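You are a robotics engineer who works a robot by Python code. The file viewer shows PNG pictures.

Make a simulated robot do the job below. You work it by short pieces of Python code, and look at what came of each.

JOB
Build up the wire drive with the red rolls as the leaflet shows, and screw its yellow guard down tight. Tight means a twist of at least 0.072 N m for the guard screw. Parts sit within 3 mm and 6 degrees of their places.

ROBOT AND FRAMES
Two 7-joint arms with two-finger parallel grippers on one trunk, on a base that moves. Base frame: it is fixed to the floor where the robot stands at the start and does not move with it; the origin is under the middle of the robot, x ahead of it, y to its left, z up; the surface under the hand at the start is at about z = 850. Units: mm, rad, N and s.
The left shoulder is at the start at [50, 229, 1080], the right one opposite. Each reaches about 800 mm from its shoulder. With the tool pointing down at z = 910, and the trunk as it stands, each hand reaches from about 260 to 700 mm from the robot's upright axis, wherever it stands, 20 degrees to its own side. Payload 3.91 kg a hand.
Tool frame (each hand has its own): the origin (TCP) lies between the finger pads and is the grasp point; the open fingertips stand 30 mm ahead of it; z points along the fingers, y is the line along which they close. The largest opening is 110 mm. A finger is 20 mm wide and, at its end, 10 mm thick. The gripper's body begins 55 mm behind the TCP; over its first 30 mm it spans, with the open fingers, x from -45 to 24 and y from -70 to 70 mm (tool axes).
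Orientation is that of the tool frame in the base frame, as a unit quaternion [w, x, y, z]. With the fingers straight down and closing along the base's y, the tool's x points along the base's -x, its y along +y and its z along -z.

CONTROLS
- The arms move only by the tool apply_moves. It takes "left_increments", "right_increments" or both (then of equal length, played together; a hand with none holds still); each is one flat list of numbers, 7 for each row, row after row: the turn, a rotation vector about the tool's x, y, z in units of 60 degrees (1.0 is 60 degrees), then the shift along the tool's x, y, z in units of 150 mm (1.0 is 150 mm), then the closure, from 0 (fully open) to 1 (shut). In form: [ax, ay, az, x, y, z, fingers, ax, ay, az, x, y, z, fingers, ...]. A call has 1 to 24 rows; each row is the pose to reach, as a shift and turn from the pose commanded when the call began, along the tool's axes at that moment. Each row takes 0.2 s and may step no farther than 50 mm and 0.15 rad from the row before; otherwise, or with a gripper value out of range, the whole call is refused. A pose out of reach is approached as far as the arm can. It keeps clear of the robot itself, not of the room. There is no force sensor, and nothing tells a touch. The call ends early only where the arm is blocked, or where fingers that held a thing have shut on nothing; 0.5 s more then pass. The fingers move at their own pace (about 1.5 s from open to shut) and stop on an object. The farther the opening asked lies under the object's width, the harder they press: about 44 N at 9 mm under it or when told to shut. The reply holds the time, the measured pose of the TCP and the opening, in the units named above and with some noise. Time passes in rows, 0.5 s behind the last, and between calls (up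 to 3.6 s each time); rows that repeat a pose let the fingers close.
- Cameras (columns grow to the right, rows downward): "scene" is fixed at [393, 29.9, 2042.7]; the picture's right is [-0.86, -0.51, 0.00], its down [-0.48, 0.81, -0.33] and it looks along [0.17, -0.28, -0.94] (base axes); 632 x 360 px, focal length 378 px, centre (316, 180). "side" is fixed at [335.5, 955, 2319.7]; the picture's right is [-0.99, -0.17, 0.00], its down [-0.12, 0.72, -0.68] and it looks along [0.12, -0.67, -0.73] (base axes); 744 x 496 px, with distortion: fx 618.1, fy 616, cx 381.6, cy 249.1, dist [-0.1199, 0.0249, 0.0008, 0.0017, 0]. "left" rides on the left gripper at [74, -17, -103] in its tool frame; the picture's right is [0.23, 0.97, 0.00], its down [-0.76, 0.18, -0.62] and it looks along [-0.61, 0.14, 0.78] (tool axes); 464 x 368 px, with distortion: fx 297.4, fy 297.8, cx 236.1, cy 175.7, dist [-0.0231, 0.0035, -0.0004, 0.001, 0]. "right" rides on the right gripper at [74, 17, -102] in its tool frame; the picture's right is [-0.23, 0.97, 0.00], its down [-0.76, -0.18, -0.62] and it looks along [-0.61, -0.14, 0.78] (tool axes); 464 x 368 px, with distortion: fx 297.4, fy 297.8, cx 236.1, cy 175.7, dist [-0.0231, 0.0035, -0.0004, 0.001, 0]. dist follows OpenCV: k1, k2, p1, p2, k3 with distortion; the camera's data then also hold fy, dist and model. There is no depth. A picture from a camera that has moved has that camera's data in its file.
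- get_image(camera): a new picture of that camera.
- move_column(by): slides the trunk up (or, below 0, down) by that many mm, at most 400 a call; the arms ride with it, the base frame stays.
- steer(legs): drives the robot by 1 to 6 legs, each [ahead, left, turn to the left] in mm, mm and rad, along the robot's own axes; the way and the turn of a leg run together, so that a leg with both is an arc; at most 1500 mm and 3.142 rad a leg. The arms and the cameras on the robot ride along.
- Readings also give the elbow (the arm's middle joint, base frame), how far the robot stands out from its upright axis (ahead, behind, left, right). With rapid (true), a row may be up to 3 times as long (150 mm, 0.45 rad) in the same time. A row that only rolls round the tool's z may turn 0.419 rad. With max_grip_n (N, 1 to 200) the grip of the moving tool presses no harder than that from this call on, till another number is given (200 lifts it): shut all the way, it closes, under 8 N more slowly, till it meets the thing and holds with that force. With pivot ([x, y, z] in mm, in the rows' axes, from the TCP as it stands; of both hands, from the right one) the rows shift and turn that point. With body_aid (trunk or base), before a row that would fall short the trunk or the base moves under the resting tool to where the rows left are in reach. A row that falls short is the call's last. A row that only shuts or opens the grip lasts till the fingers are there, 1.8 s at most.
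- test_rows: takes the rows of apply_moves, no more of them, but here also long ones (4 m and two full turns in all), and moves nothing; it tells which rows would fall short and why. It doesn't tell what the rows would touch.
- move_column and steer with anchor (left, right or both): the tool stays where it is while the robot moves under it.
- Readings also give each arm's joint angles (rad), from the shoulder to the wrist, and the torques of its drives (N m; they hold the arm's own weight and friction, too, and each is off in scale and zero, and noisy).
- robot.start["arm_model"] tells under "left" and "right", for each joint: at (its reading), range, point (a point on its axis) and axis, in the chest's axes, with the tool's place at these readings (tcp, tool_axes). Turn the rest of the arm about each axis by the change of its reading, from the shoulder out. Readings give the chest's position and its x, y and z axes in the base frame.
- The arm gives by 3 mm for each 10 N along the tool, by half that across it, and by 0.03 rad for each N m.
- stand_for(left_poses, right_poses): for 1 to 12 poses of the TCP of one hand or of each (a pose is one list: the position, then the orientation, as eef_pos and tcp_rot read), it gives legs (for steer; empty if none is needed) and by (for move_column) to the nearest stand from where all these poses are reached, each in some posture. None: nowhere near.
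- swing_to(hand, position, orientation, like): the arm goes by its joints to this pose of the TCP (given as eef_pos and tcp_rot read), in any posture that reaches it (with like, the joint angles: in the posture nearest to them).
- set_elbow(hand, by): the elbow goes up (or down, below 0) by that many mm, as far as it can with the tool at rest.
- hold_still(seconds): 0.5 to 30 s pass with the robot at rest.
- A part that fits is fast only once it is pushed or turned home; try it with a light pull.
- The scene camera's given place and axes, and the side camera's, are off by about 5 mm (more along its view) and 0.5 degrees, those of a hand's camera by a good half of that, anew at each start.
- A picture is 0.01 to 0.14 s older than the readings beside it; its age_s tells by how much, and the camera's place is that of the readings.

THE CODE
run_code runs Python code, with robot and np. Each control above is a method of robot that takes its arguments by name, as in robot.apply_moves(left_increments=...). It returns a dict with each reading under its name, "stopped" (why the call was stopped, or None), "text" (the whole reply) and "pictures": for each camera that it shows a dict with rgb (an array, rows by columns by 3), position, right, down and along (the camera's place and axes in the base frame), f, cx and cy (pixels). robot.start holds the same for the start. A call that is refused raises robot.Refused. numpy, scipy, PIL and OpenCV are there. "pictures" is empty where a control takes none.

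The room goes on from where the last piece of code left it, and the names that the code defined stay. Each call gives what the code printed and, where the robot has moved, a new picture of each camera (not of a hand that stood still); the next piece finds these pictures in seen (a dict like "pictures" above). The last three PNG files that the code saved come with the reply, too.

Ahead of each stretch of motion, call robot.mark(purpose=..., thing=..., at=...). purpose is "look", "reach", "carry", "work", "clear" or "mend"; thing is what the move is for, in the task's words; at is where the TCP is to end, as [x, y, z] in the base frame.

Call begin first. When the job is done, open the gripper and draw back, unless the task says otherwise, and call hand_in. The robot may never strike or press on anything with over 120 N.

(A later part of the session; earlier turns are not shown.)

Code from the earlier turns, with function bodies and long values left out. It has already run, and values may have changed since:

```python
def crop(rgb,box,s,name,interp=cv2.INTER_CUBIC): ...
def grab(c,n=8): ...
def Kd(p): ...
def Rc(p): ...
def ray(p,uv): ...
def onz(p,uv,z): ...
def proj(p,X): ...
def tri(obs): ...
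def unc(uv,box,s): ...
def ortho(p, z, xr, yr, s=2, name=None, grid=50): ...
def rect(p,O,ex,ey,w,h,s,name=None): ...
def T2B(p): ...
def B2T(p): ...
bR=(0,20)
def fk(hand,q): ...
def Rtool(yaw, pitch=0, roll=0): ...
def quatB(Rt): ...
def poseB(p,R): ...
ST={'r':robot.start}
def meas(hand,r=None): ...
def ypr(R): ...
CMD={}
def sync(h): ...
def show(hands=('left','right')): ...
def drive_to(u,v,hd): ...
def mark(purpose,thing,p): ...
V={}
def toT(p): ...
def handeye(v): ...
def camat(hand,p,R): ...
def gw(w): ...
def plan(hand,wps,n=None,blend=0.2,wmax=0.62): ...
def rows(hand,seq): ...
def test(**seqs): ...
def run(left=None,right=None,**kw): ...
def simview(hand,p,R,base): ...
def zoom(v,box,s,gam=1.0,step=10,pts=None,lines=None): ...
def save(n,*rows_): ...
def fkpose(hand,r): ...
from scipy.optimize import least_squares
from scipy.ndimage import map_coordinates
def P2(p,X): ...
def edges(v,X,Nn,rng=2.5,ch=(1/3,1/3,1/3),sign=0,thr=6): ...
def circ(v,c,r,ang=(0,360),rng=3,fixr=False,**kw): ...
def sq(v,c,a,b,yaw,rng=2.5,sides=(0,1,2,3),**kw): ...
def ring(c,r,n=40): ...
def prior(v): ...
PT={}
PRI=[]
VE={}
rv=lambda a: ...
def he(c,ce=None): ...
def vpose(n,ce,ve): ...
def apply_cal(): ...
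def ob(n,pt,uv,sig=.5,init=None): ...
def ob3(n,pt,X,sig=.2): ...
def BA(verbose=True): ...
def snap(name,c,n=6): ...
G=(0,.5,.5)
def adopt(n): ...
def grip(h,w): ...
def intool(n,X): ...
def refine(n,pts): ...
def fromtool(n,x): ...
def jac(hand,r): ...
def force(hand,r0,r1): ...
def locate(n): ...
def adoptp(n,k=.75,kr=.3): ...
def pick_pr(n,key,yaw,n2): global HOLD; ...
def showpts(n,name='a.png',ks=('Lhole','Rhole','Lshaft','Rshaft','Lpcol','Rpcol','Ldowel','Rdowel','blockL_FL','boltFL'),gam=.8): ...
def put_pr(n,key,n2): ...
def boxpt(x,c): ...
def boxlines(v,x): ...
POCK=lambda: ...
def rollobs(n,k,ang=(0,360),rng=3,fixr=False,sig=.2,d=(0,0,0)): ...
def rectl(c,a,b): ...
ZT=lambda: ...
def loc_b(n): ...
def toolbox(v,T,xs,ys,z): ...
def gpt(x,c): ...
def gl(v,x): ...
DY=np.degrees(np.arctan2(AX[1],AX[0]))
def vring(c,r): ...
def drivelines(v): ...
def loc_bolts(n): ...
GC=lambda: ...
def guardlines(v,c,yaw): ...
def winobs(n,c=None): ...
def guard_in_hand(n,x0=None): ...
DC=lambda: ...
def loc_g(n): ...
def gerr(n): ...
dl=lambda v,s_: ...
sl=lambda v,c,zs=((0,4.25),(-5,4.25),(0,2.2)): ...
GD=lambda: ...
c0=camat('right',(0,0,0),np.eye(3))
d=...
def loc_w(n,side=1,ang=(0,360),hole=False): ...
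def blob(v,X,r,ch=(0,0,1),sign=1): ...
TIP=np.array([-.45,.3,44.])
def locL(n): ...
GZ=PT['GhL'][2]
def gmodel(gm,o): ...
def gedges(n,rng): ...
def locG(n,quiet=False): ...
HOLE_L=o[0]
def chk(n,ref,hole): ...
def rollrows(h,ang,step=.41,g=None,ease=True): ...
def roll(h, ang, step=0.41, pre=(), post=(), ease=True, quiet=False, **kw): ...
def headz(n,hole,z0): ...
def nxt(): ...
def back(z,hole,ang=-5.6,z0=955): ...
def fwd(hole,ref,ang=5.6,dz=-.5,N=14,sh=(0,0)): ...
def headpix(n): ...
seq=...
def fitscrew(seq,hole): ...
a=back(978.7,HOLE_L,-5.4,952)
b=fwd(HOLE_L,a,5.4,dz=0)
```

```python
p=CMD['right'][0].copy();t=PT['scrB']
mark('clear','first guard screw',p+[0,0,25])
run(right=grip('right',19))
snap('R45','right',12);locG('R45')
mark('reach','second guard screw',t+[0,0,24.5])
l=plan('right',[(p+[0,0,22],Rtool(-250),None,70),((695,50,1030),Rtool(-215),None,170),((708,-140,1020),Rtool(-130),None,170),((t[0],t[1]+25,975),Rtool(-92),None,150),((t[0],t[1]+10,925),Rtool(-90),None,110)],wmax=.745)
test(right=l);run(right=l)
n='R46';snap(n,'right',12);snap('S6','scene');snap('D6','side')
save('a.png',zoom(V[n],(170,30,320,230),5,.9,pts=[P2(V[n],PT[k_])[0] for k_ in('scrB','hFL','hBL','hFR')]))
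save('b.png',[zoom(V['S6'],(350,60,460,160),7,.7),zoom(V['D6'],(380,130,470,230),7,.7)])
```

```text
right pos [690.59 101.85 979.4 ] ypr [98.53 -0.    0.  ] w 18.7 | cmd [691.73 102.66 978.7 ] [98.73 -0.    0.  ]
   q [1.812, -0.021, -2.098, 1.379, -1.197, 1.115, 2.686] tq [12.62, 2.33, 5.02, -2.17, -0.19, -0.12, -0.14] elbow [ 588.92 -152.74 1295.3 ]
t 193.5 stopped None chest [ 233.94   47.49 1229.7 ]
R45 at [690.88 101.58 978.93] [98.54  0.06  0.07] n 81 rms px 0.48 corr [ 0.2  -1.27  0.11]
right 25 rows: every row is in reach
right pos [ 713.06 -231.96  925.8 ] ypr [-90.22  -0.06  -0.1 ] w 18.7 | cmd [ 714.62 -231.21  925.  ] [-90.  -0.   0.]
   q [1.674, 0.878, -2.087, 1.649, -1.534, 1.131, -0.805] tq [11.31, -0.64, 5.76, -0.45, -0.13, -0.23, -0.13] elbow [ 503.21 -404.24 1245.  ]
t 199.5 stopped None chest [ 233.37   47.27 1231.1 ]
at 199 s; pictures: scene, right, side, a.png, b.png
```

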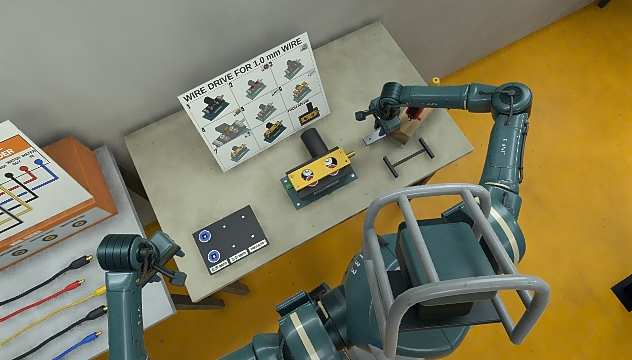

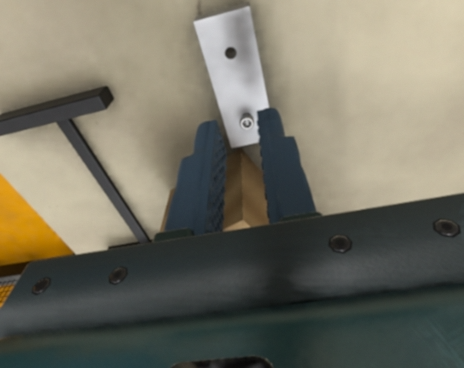

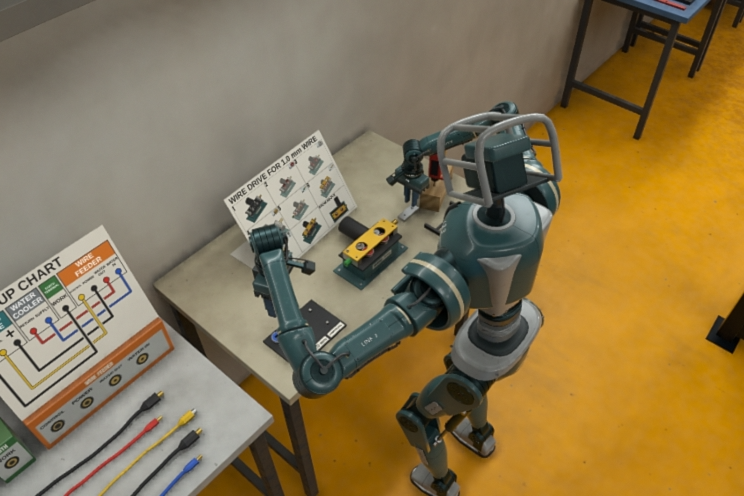

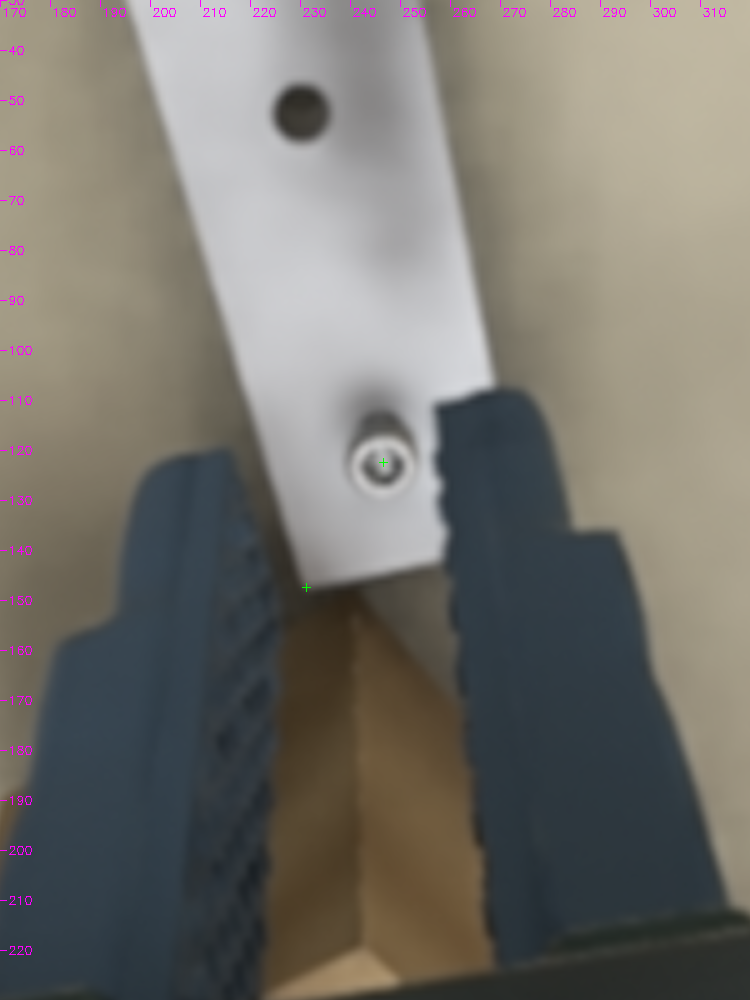

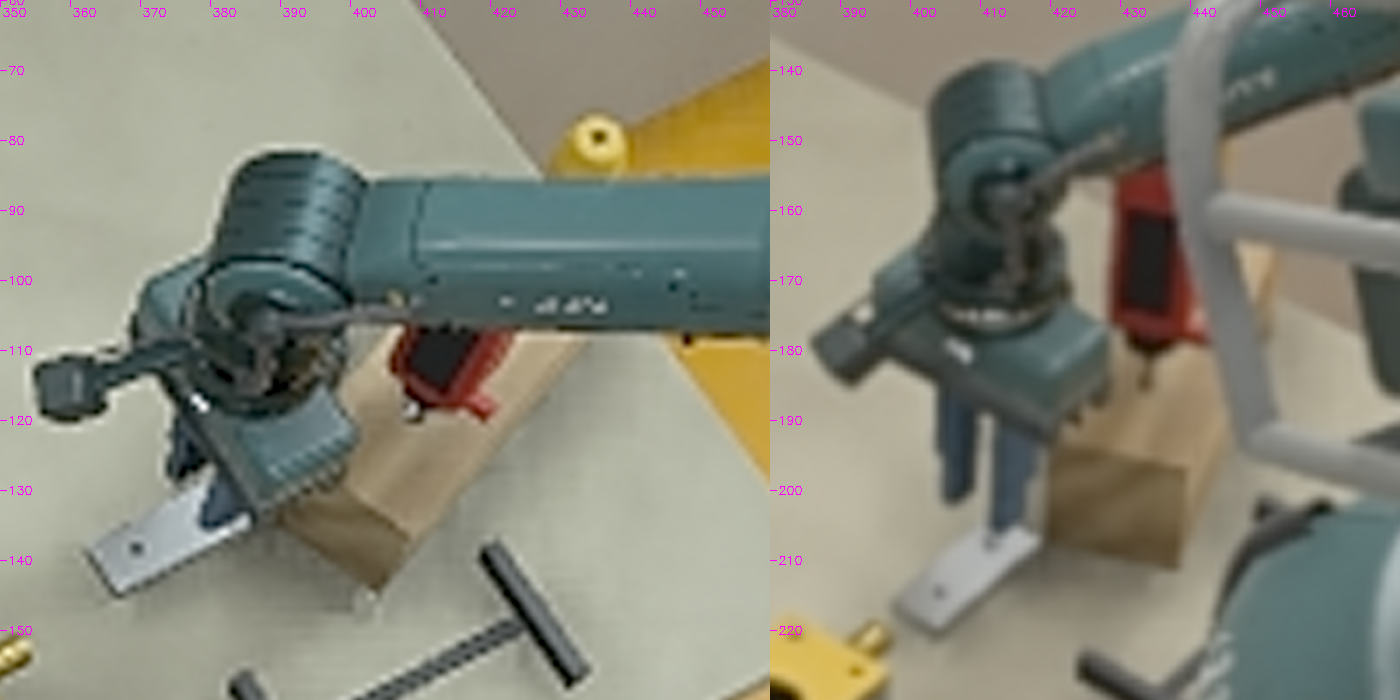

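```python
n='R46';ob(n,'scrB',(246.5,123.1),.3);ob(n,'hFR',(231,148.5),.6);locate(n)
adoptp(n,.6);Rg=Rtool(-90);tg=PT['scrB']+[0,0,24.3]
run(right=plan('right',[(tg+[0,0,14],Rg,None,45),(tg,None,None,35)]))
n='R47';snap(n,'right',16);print(force('right',V['R46']['r'],V[n]['r']))
save('a.png',[zoom(V[n],(180,20,300,215),4,.8,pts=[P2(V[n],PT[k_])[0] for k_ in('scrB','hFL','hBL','hFR')]),zoom(V[n],(222,112,258,152),18,.8,pts=[P2(V[n],fromtool(n,(0,0,24.5)))[0]])])
print(V[n]['T'][0],headpix(n))
```

```text
R46 at [ 712.87 -231.59  925.36] [-90.24  -0.04  -0.09] cost 1.3 corr [ 0.13  0.33 -0.27]
right pos [ 714.73 -242.02  894.3 ] ypr [-90.22  -0.06  -0.1 ] w 18.7 | cmd [ 714.62 -241.21  894.62] [-90.  -0.   0.]
   q [1.604, 0.866, -2.096, 1.59, -1.557, 1.073, -0.836] tq [11.56, -0.04, 5.67, -0.17, -0.19, -0.23, -0.03] elbow [ 506.19 -401.43 1229.3 ]
t 201.1 stopped None chest [ 233.37   47.27 1231.1 ]
[-0.15 -0.46  0.53]
[ 714.95 -242.23  894.16] [240.5 137.5]
at 201 s; pictures: scene, right, side, a.png
```

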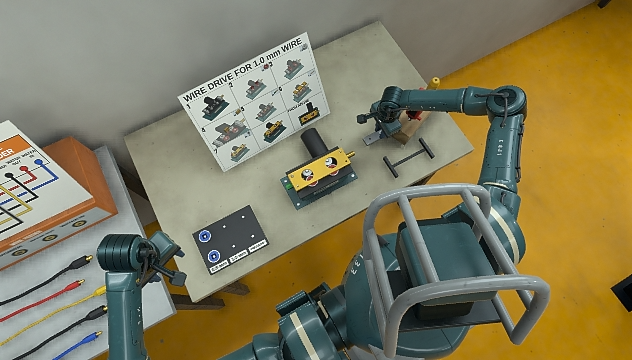

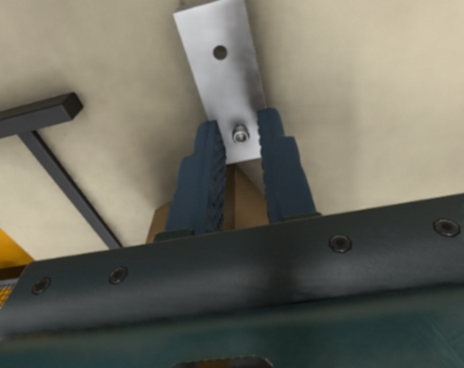

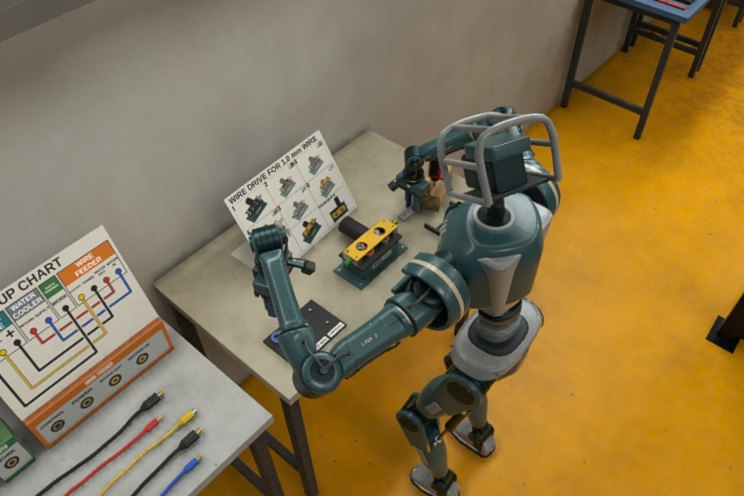

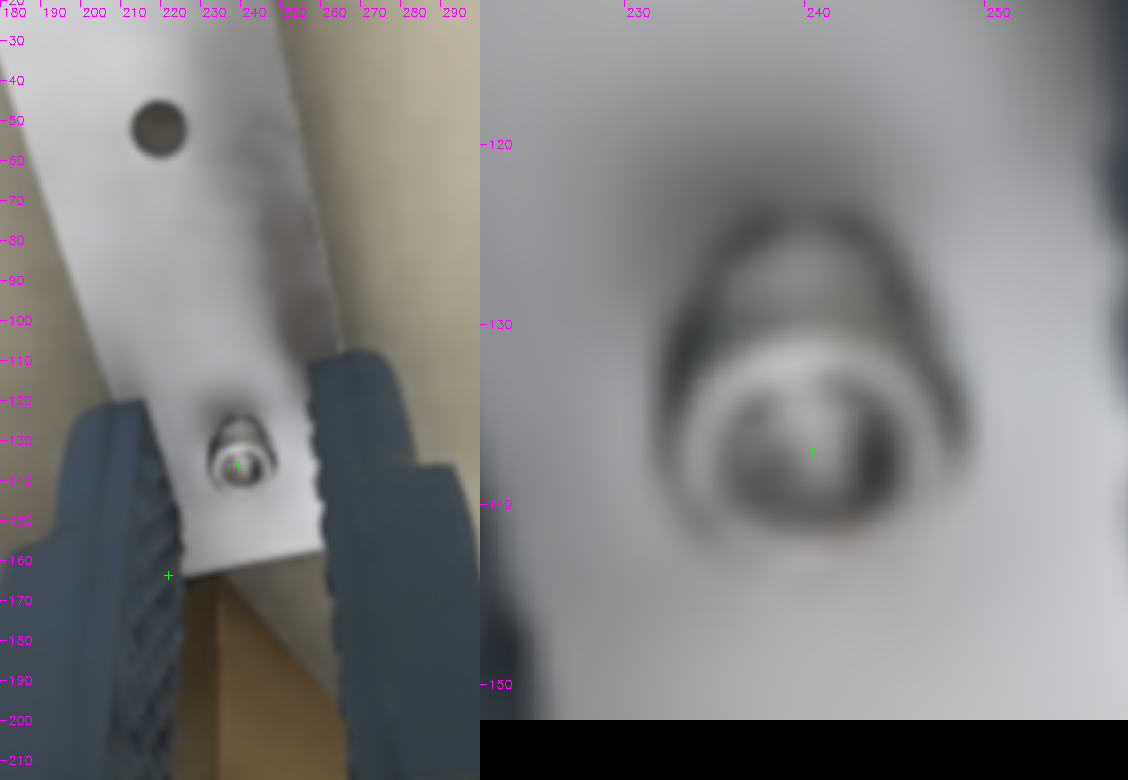

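```python
n='R47';ob(n,'scrB',(240.4,137.3),.3);ob(n,'hFL',(173.3,13),.8);locate(n);adoptp(n,.5)
p=CMD['right'][0]
run(right=grip('right',0),max_grip_n=20)
t=np.r_[PT['Rhole'][:2],GZ]
mark('carry','second guard screw',t+[0,0,35])
run(right=plan('right',[(p+[0,0,24],None,None,35)]))
snap('R48','right',10);assert 7<ST['r']['right_width']<9
l=plan('right',[(p+[0,30,75],Rtool(-85),None,130),((695,-165,1025),Rtool(-50),None,170),(t+[0,-4,92],Rtool(22),None,170),(t+[0,0,60],Rtool(32),None,70)],wmax=.72)
test(right=l);run(right=l)
n='R49';snap(n,'right',16)
save('a.png',[zoom(V[m],(205,85,275,155),10,.7) for m in('R48','R49')])
save('b.png',zoom(V[n],(60,0,420,240),3.5,.8,lines=guardlines(V[n],GD(),DY+90),pts=[P2(V[n],x)[0] for x in(t,PT['Rdowel'],PT['Rshaft'])]))
```

```text
R47 at [ 714.6  -241.38  894.31] [-90.2   -0.04  -0.11] cost 4.3 corr [-0.35  0.85  0.15]
right pos [ 714.81 -241.97  894.3 ] ypr [-90.22  -0.06  -0.1 ] w 8.0 | cmd [ 714.61 -241.3   894.46] [-90.06  -0.01  -0.03]
   q [1.604, 0.866, -2.096, 1.59, -1.557, 1.073, -0.836] tq [11.72, 0.08, 5.54, -0.17, -0.13, -0.17, -0.1] elbow [ 506.19 -401.43 1229.3 ]
t 202.2 stopped None chest [ 233.37   47.27 1231.1 ]
right pos [ 714.63 -240.1   917.9 ] ypr [-90.22  -0.06  -0.1 ] w 7.9 | cmd [ 714.61 -241.3   918.46] [-90.06  -0.01  -0.03]
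   q [1.649, 0.888, -2.077, 1.625, -1.539, 1.126, -0.836] tq [11.83, -0.34, 5.96, -0.29, -0.07, -0.11, -0.07] elbow [ 500.43 -406.82 1235.4 ]
t 203.7 stopped None chest [ 233.37   47.27 1231.1 ]
right 20 rows: every row is in reach
right pos [ 654.62  -67.33 1007.5 ] ypr [31.96  0.11 -0.34] w 7.9 | cmd [ 656.26  -67.43 1007.71] [32. -0.  0.]
   q [1.768, 0.609, -1.911, 1.906, -1.492, 1.306, -2.424] tq [11.5, 0.52, 5.64, -0.5, -0.18, -0.27, -0.02] elbow [ 552.77 -337.48 1275.1 ]
t 208.1 stopped None chest [ 234.13   47.37 1230.9 ]
at 208 s; pictures: scene, right, side, a.png, b.png
```

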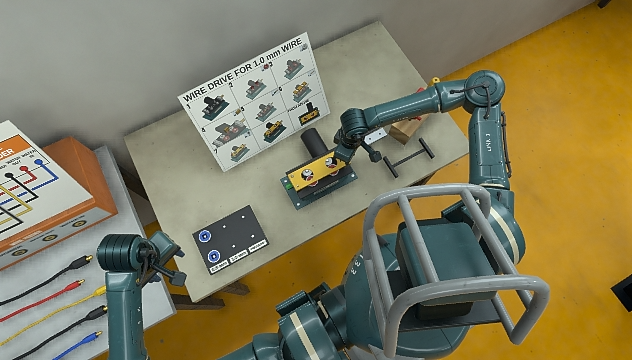

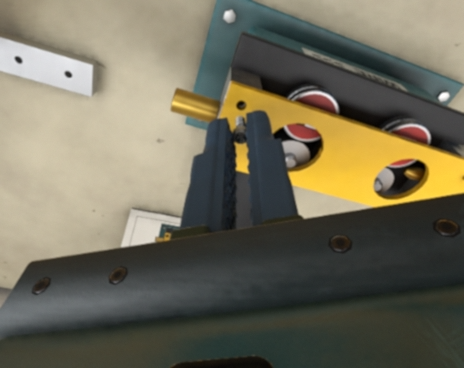

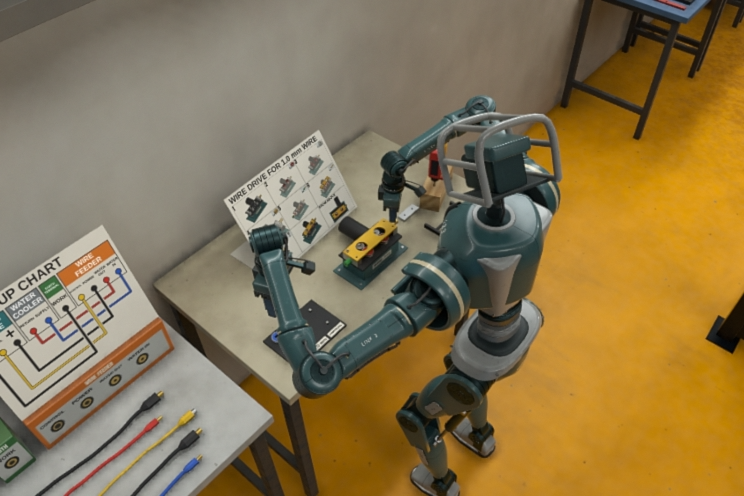

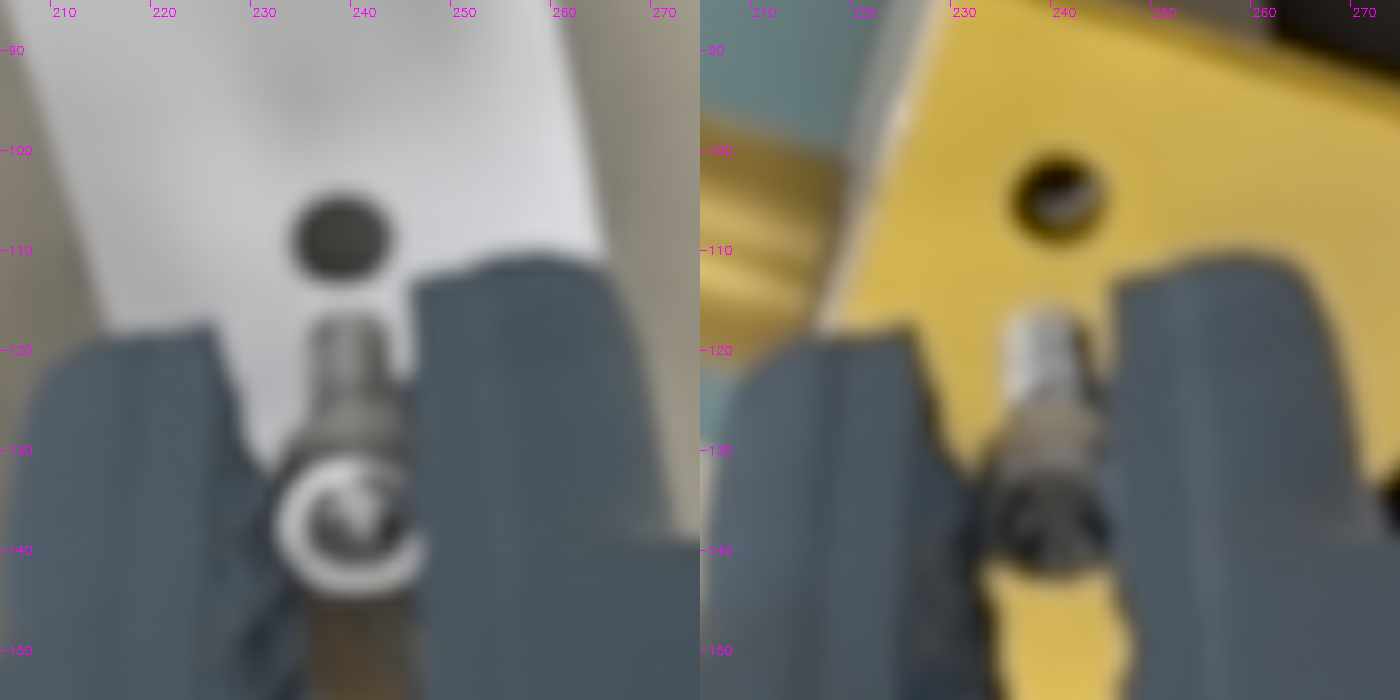

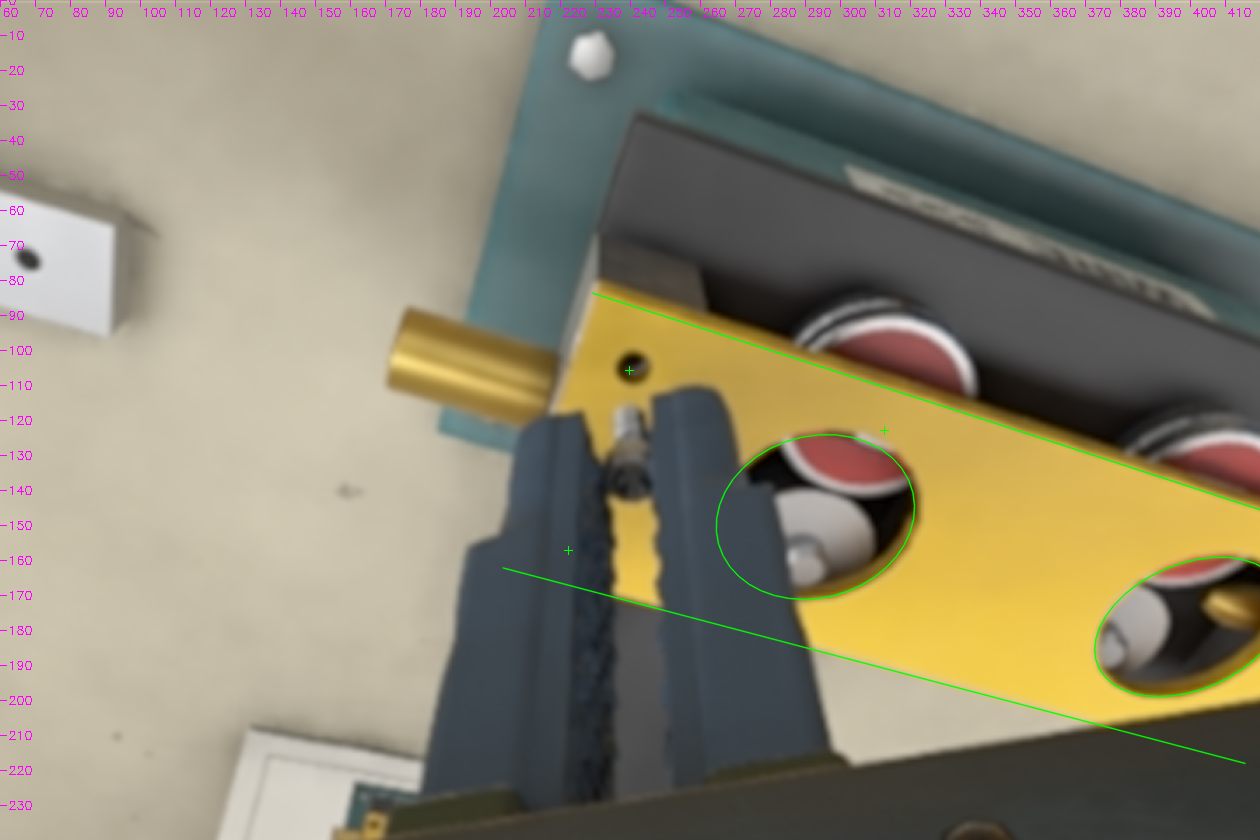

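```python
n='R49'
for m,uv in(('R0',unc((220,150),bR,3)),('L7',(426/3,42/3)),(n,(229,16))):
    o=circ(V[m],onz(V[m],uv,857.3),4.9,ch=(1,0,0),sign=-1,rng=2);print(m,o);ob3(m,'boltFR',o[0],.4)
for m,uv in(('L6',(421/3,69/3)),('L7',(377/3,108/3)),(n,(241,34))): ob(m,'plateFR',uv,.6)
def locR(n):
    for k_ in('boltFR','boltFL'):
        o=circ(V[n],PT[k_],4.9,ch=(1,0,0),sign=-1,rng=2.5);ob3(n,k_,o[0],.4)
    o=circ(V[n],PT['hA'],2.8,sign=1,rng=2.5);ob3(n,'hA',o[0],.3)
    o=circ(V[n],PT['rR'],16.35,ang=(130,230),ch=G,sign=1,rng=2,fixr=True);ob3(n,'rR',o[0],.3)
for m in('R46','R47','R26'):
    o=circ(V[m],np.r_[PT['scrA'][:2],PT['hFL'][2]],2.8,sign=1,rng=2.5);print(m,o);ob3(m,'hA',o[0],.25)
locR(n);ob(n,'hFL',(93,64.3),.6);ob(n,'hBL',(91.5,96.2),.6)
BA(['boltFR','plateFR','hA','Rhole','Lhole','rR']);print(VE[n],V[n]['T'][0])
o=circ(V[n],np.r_[PT['Rhole'][:2],GZ],2.7,ch=(1,0,0),sign=1);print('guard hole',o)
HOLE_R=np.r_[(.6*o[0]+.4*PT['Rhole'])[:2],GZ]
o_,d=ray(c0,(239.4,115.8));tp=o_+d*(43.2-o_[2])/d[2];print(tp)
TIP=np.array([tp[0]-1.8,tp[1]-.15,43.7]);print(TIP,fromtool(n,TIP)-HOLE_R)
```

```text
R0 (array([629.96, -85.22, 857.3 ]), np.float64(4.684893504259956), np.float64(0.0958504963647453), np.float64(1.0))
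L7 (array([629.43, -84.97, 857.3 ]), np.float64(4.536262886185807), np.float64(0.15600649513371811), np.float64(1.0))
R49 (array([629.22, -84.89, 857.3 ]), np.float64(4.521227463522979), np.float64(0.0834839728896859), np.float64(1.0))
R46 (array([ 714.4 , -201.87,  861.68]), np.float64(3.0043555860620077), np.float64(0.012963383183031585), np.float64(1.0))
R47 (array([ 714.38, -201.78,  861.68]), np.float64(3.071707064693872), np.float64(0.004868109063121073), np.float64(1.0))
R26 (array([ 714.53, -202.1 ,  861.68]), np.float64(2.898897251559449), np.float64(0.059742190715133425), np.float64(1.0))
Traceback (most recent call last):
  File "code79", line 14, in <module>
    BA(['boltFR','plateFR','hA','Rhole','Lhole','rR']);print(VE[n],V[n]['T'][0])
    ~~^^^^^^^^^^^^^^^^^^^^^^^^^^^^^^^^^^^^^^^^^^^^^^^^
  File "code15", line 92, in BA
    s=least_squares(f,x0,method='lm',x_scale=1.0,max_nfev=len(x0)*12)
  File "code15", line 90, in f
    for g in PRI: r.append(np.atleast_1d(g(pt)))
                                         ~^^^^
  File "code64", line 16, in <lambda>
    PRI.append(lambda p:np.r_[(p['GhL'][2]-p['Lhole'][2]-4.1)/.2,(p['wL'][2]-p['GhL'][2])/.1,(p['GhL']-p['Lhole'])[:2]/.25,(p['dowLtop']-p['Lhole']-[-36,-.2,8.8])/[.3,.3,.4]])
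                               ~^^^^^^^
KeyError: 'GhL'
at 208 s; pictures: none, as the robot has not moved
```

```python
PRI.pop()
BA(['boltFR','plateFR','hA','Rhole','Lhole','rR']);print(VE[n],V[n]['T'][0])
o=circ(V[n],np.r_[PT['Rhole'][:2],GZ],2.7,ch=(1,0,0),sign=1);print('guard hole',o)
HOLE_R=np.r_[(.6*o[0]+.4*PT['Rhole'])[:2],GZ]
o_,d=ray(c0,(239.4,115.8));tp=o_+d*(43.2-o_[2])/d[2];print(tp)
TIP=np.array([tp[0]-1.8,tp[1]-.15,43.7]);print(TIP,fromtool(n,TIP)-HOLE_R)
```

```text
cost 164.0 dof 445 bad {}
left [ 0.19 -0.46 -0.78 -0.13 -0.    0.37] [0.22 0.17 0.37 0.05 0.08 0.04]
right [ 2.34 -1.57 -0.91  0.06  0.2  -0.19] [0.23 0.2  0.39 0.06 0.07 0.05]
scene [-2.84 -2.12 -7.28  0.04 -0.32  0.03] [3.62 3.37 1.94 0.15 0.18 0.08]
side [-3.59 -4.31  2.62 -0.23 -0.09 -0.  ] [4.68 3.82 5.3  0.14 0.18 0.09]
finger [ 9.7  29.99  0.88]
Lhole [691.23 102.61 943.58] [0.17 0.17 0.4 ]
Rhole [656.19 -67.46 943.59] [0.18 0.16 0.41]
boltFR [629.13 -84.75 858.48] [0.36 0.3  1.14]
hA [ 714.47 -202.01  861.83] [0.21 0.33 0.8 ]
plateFR [625.26 -77.08 917.74] [0.4  0.32 1.31]
rR [654.97 -18.79 935.78] [0.14 0.13 0.39]
[0.18 0.13 0.34 0.01 0.   0.02] [ 655.88  -67.22 1008.44]
guard hole (array([655.93, -66.69, 947.71]), np.float64(2.8350595058500425), np.float64(0.0011020202751836905), np.float64(1.0))
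[ 2.07  0.12 43.2 ]
[ 0.27 -0.03 43.7 ] [-0.19 -0.5  17.03]
at 208 s; pictures: none, as the robot has not moved
```

```python
HOLE_R=np.r_[(.5*o[0]+.5*PT['Rhole'])[:2],GZ]
e=fromtool('R49',TIP)-HOLE_R
p=CMD['right'][0]-[.7*e[0],.7*e[1],e[2]-3]
run(right=plan('right',[(p,None,None,22)]))
n='R50';snap(n,'right',10);locR(n);locate(n);e=fromtool(n,TIP)-HOLE_R;print(e)
save('a.png',[zoom(V[m],(205,85,275,155),10,.7,pts=[P2(V[m],HOLE_R)[0]]) for m in('R49','R50')])
```

```text
right pos [656.89 -67.83 993.  ] ypr [31.85  0.11 -0.  ] w 7.9 | cmd [656.41 -67.13 993.69] [32. -0.  0.]
   q [1.738, 0.604, -1.927, 1.899, -1.524, 1.283, -2.417] tq [11.57, -0.11, 5.72, -0.43, -0.17, -0.2, -0.08] elbow [ 552.81 -339.9  1268.4 ]
t 209.7 stopped None chest [ 234.13   47.37 1230.9 ]
R50 at [656.26 -67.66 993.41] [31.88  0.13 -0.05] cost 4.2 corr [-0.6   0.02  0.31]
[ 0.1  -0.74  2.  ]
at 210 s; pictures: scene, right, side, a.png
```

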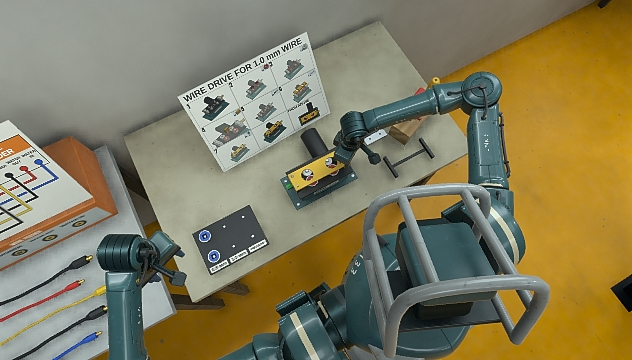

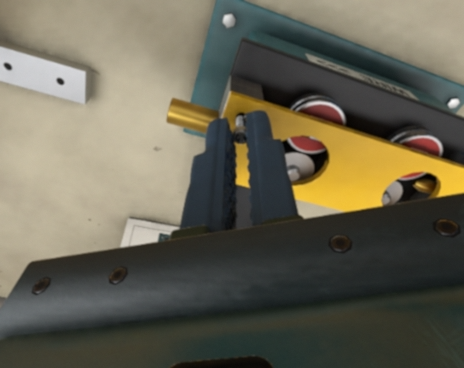

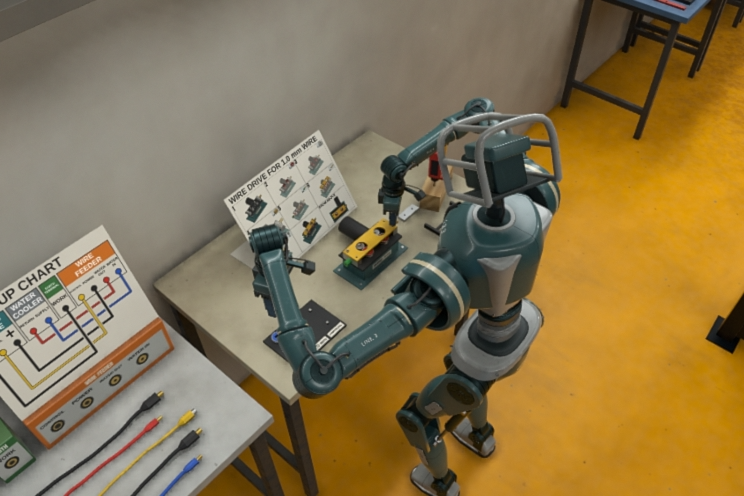

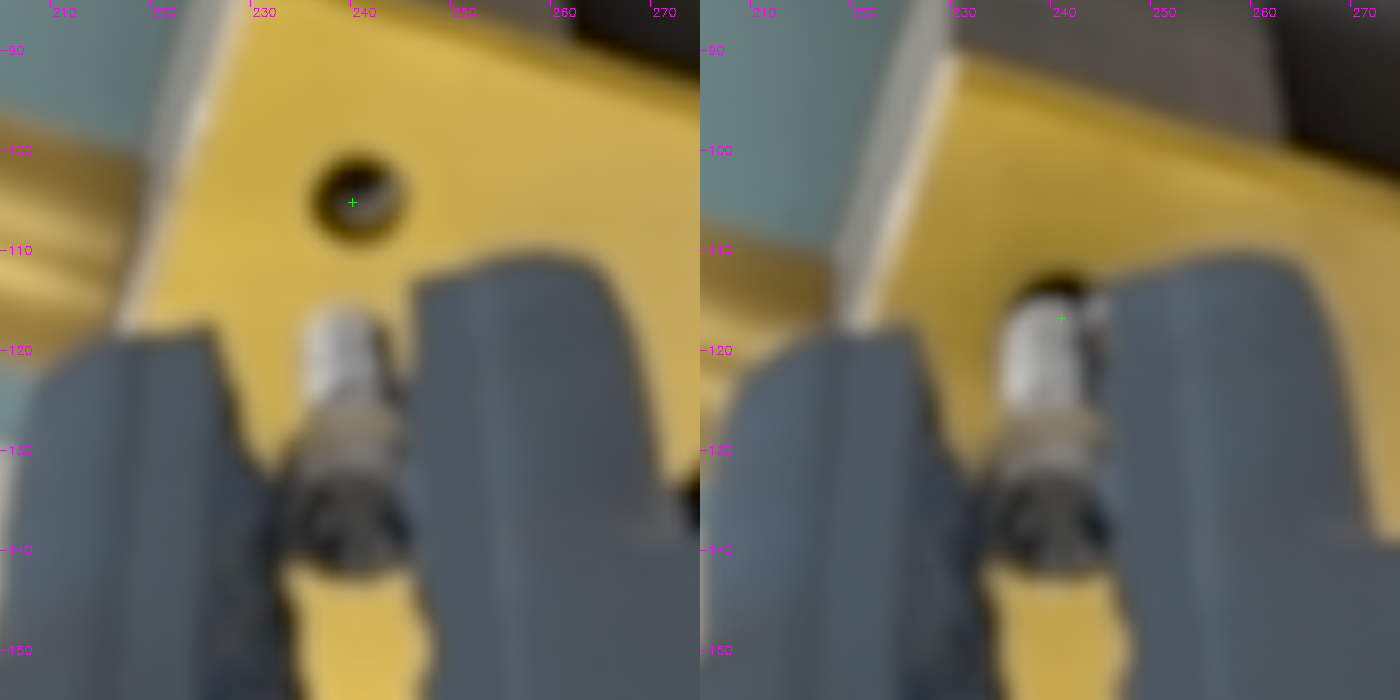

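```python
def chkR(n,ref):
    snap(n,'right',10);locR(n);locate(n);e=fromtool(n,TIP)-HOLE_R;F=force('right',V[ref]['r'],V[n]['r']);print('tip - hole',e,'cmd - meas',CMD['right'][0]-V[n]['T'][0],'F',F)
    save('a.png',[zoom(V[m],(205,95,275,160),10,.7) for m in(ref,n)]);return e,F
p=CMD['right'][0]+[-.1,.8,0]
run(right=plan('right',[(p+[0,0,-.4],None,None,4),(p+[0,0,-4.5],None,None,12)]))
e,F=chkR('R51','R50')
if e[2]<-1.2 and F[2]>-2:
    p=CMD['right'][0]-.6*np.r_[(e+HOLE_R-PT['Rhole'])[:2],0]
    run(right=plan('right',[(p+[0,0,-.5],None,None,6),(p+[0,0,-(9.2+e[2])-2],None,None,12)]))
    e,F=chkR('R52','R50')
```

```text
right pos [655.34 -67.36 989.4 ] ypr [31.85 -0.    0.  ] w 7.9 | cmd [656.31 -66.33 989.19] [32. -0.  0.]
   q [1.73, 0.599, -1.93, 1.894, -1.531, 1.276, -2.417] tq [12.07, 0.18, 6.08, -1.21, -0.48, -0.27, -0.14] elbow [ 553.33 -335.29 1265.8 ]
t 210.9 stopped None chest [ 233.82   47.3  1230.9 ]
R51 at [656.3  -67.22 988.97] [31.88 -0.01 -0.04] cost 3.3 corr [ 0.78 -0.31 -0.23]
tip - hole [ 0.04 -0.35 -2.45] cmd - meas [0.01 0.89 0.22] F [ 1.87 -0.15  0.33]
right pos [656.01 -67.32 982.9 ] ypr [31.85 -0.12 -0.23] w 7.9 | cmd [656.37 -66.36 980.43] [32. -0.  0.]
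   q [1.714, 0.595, -1.937, 1.888, -1.545, 1.267, -2.412] tq [10.58, -1.24, 6.23, -0.85, -0.57, -1.18, -0.02] elbow [ 555.91 -333.76 1261.4 ]
t 212.3 stopped None chest [ 234.64   47.09 1229.7 ]
R52 at [655.85 -67.5  981.43] [31.83 -0.08 -0.2 ] cost 2.0 corr [-0.19 -0.14 -0.49]
tip - hole [-0.4  -0.75 -9.98] cmd - meas [ 0.52  1.14 -1.  ] F [ 3.35  4.52 -4.4 ]
at 212 s; pictures: scene, right, side, a.png
```

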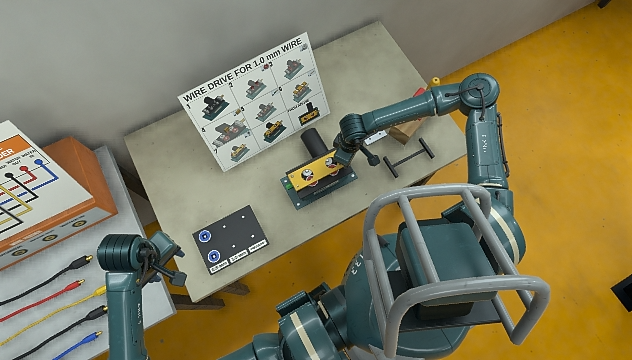

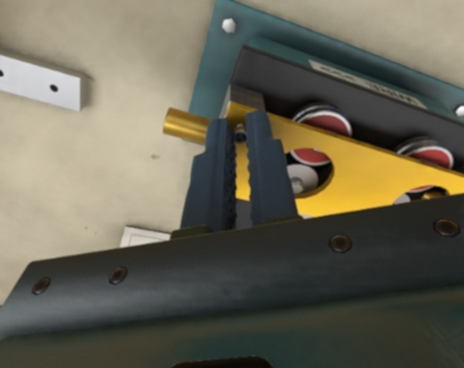

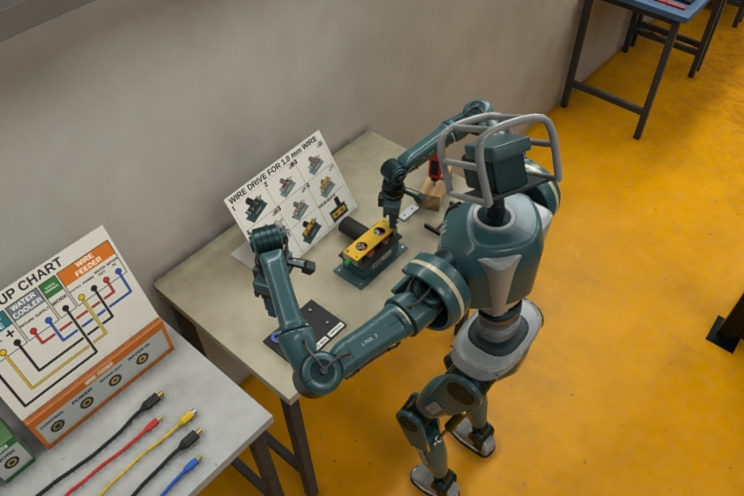

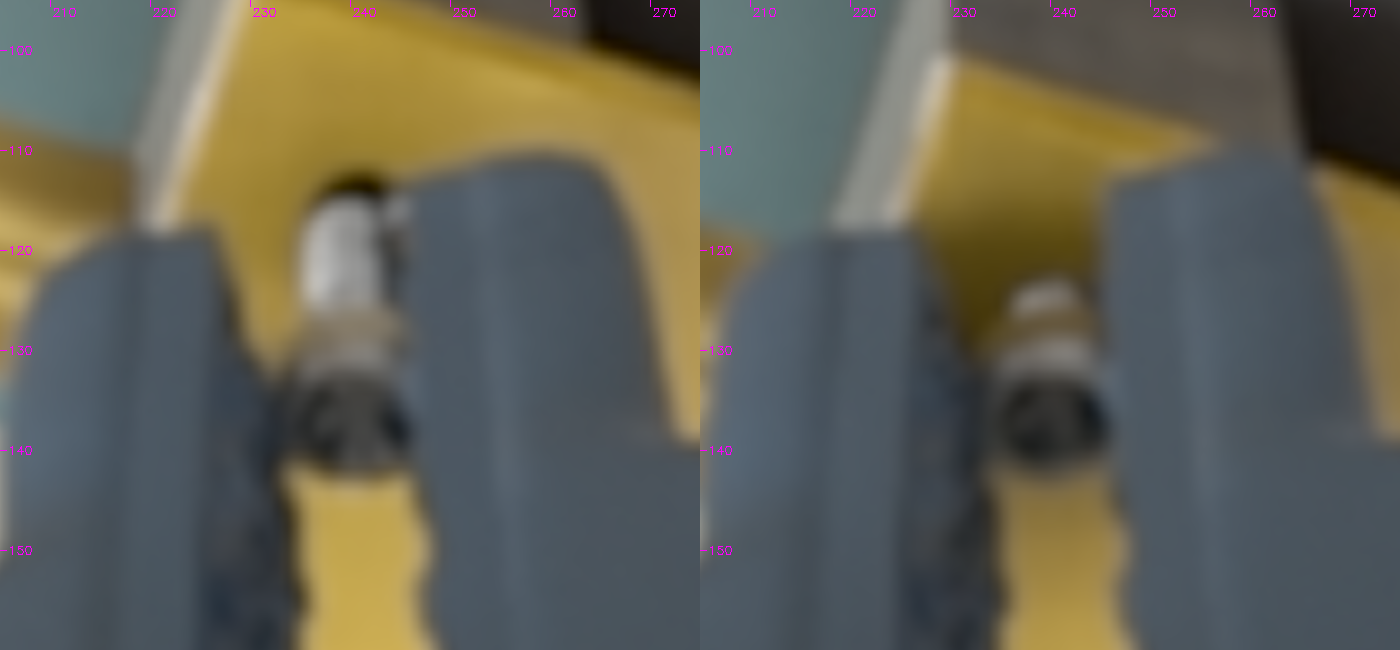

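```python
mark('work','second guard screw',HOLE_R+[0,0,33])
r=roll('right',5.3,step=.35,pre=[((-.4,-.9,-.8),None)])
def locR2(n):
    snap(n,'right',10)
    for k_,r_,kw in(('boltFR',4.9,dict(ch=(1,0,0),sign=-1)),('boltFL',4.9,dict(ch=(1,0,0),sign=-1)),('hA',2.8,dict(sign=1))):
        u=P2(V[n],PT[k_])[0]
        if 12<u[0]<452 and 10<u[1]<180:
            try:
                o=circ(V[n],PT[k_],r_,rng=2.5,**kw)
                if o[3]>.9 and abs(o[1]-r_)<.6: ob3(n,k_,o[0],.4)
            except Exception: pass
    o=circ(V[n],PT['rR'],16.35,ang=(135,225),ch=G,sign=1,rng=2,fixr=True);ob3(n,'rR',o[0],.4);locate(n)
    print(n,fromtool(n,TIP)-HOLE_R,'F',force('right',V['R50']['r'],V[n]['r']))
locR2('R53')
run(right=plan('right',[(CMD['right'][0]+[0,0,4.2],None,None,15)]))
locR2('R54')
save('a.png',[zoom(V[m],(205,95,275,160),10,.7) for m in('R53','R54')])
```

```text
right pos [654.43 -67.79 979.7 ] ypr [88.19  0.15 -0.21] w 7.9 | cmd [655.97 -67.26 979.63] [88.33 -0.    0.  ]
   q [1.787, 0.576, -2.026, 1.895, -1.504, 1.194, 2.889] tq [10.54, -0.23, 4.53, -0.41, -0.19, -0.12, -0.04] elbow [ 555.18 -331.17 1279.  ]
t 216.3 stopped None chest [ 234.41   46.5  1229.4 ]
Traceback (most recent call last):
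  File "code83", line 15, in <module>
    locR2('R53')
    ~~~~~^^^^^^^
  File "code83", line 13, in locR2
    o=circ(V[n],PT['rR'],16.35,ang=(135,225),ch=G,sign=1,rng=2,fixr=True);ob3(n,'rR',o[0],.4);locate(n)
  File "code15", line 23, in circ
    s=least_squares(lambda x:np.linalg.norm(X-x[:2],axis=1)-(r if fixr else x[2]),[c[0],c[1],r],loss='cauchy',f_scale=.2)
  File "code15", line 23, in <lambda>
    s=least_squares(lambda x:np.linalg.norm(X-x[:2],axis=1)-(r if fixr else x[2]),[c[0],c[1],r],loss='cauchy',f_scale=.2)
                                            ~^~~~~~
ValueError: operands could not be broadcast together with shapes (0,) (2,)
at 216 s; pictures: scene, right, side
```

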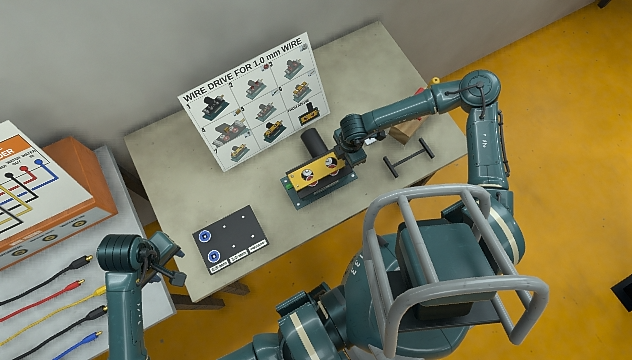

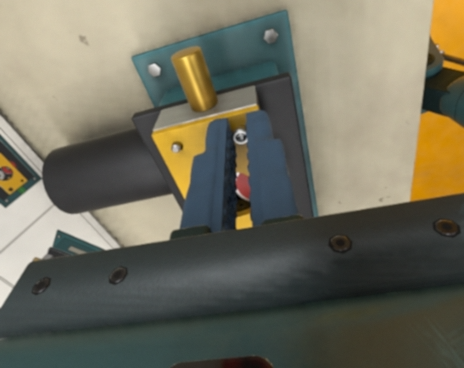

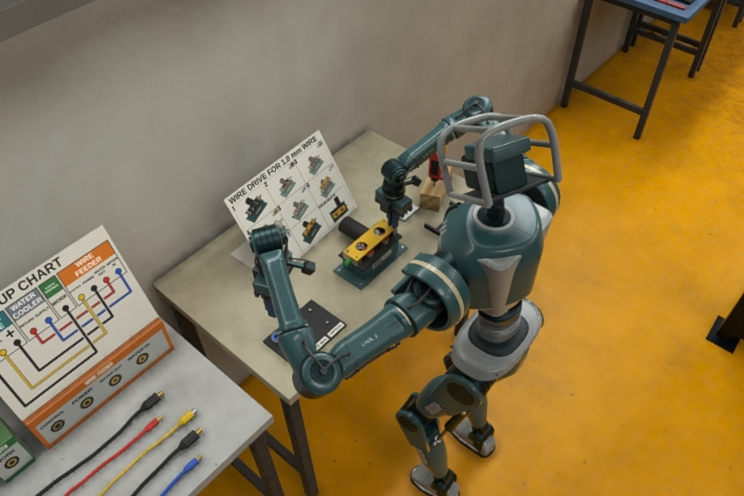

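```python
def locR3(n):
    o=circ(V[n],PT['boltFR'],4.6,rng=2.5,ch=(1,0,0),sign=-1);ob3(n,'boltFR',o[0],.4);ob(n,'Rdowel',blob(V[n],PT['Rdowel'],8),.7);locate(n)
    print(n,fromtool(n,TIP)-HOLE_R,'F',force('right',V['R50']['r'],V[n]['r']))
locR3('R53')
run(right=plan('right',[(CMD['right'][0]+[0,0,3.3],None,None,15)]))
snap('R54','right',10);locR3('R54')
save('a.png',[zoom(V[m],(145,75,305,175),4.5,.7) for m in('R53','R54')])
save('b.png',[zoom(V['R3'],(255,120,365,225),6,.6),zoom(V['R9'],(315,145,415,220),6,.6)],[zoom(V['R8'],(95,180,185,255),6,.6),zoom(V['S0'],(395,80,440,125),10,.7),zoom(V['D5'],(420,150,455,195),10,.7)])
```

```text
R53 at [656.11 -67.47 980.37] [88.13  0.1  -0.19] cost 2.9 corr [0.52 0.23 0.48]
R53 [  0.22  -0.59 -11.04] F [ 0.02 -0.41 -3.17]
right pos [654.43 -67.79 979.7 ] ypr [88.34  0.15 -0.21] w 7.9 | cmd [655.97 -67.26 982.93] [88.33 -0.    0.  ]
   q [1.787, 0.578, -2.026, 1.897, -1.503, 1.196, 2.885] tq [12.61, 0.4, 6.36, -0.28, -0.03, 0.24, -0.11] elbow [ 555.18 -331.17 1279.  ]
t 217.1 stopped None chest [ 235.     46.49 1229.3 ]
R54 at [656.1  -67.39 980.4 ] [88.3   0.1  -0.17] cost 2.3 corr [0.58 0.04 0.39]
R54 [  0.2   -0.51 -11.01] F [-1.42 -1.89  4.09]
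at 217 s; pictures: scene, side, a.png, b.png
```

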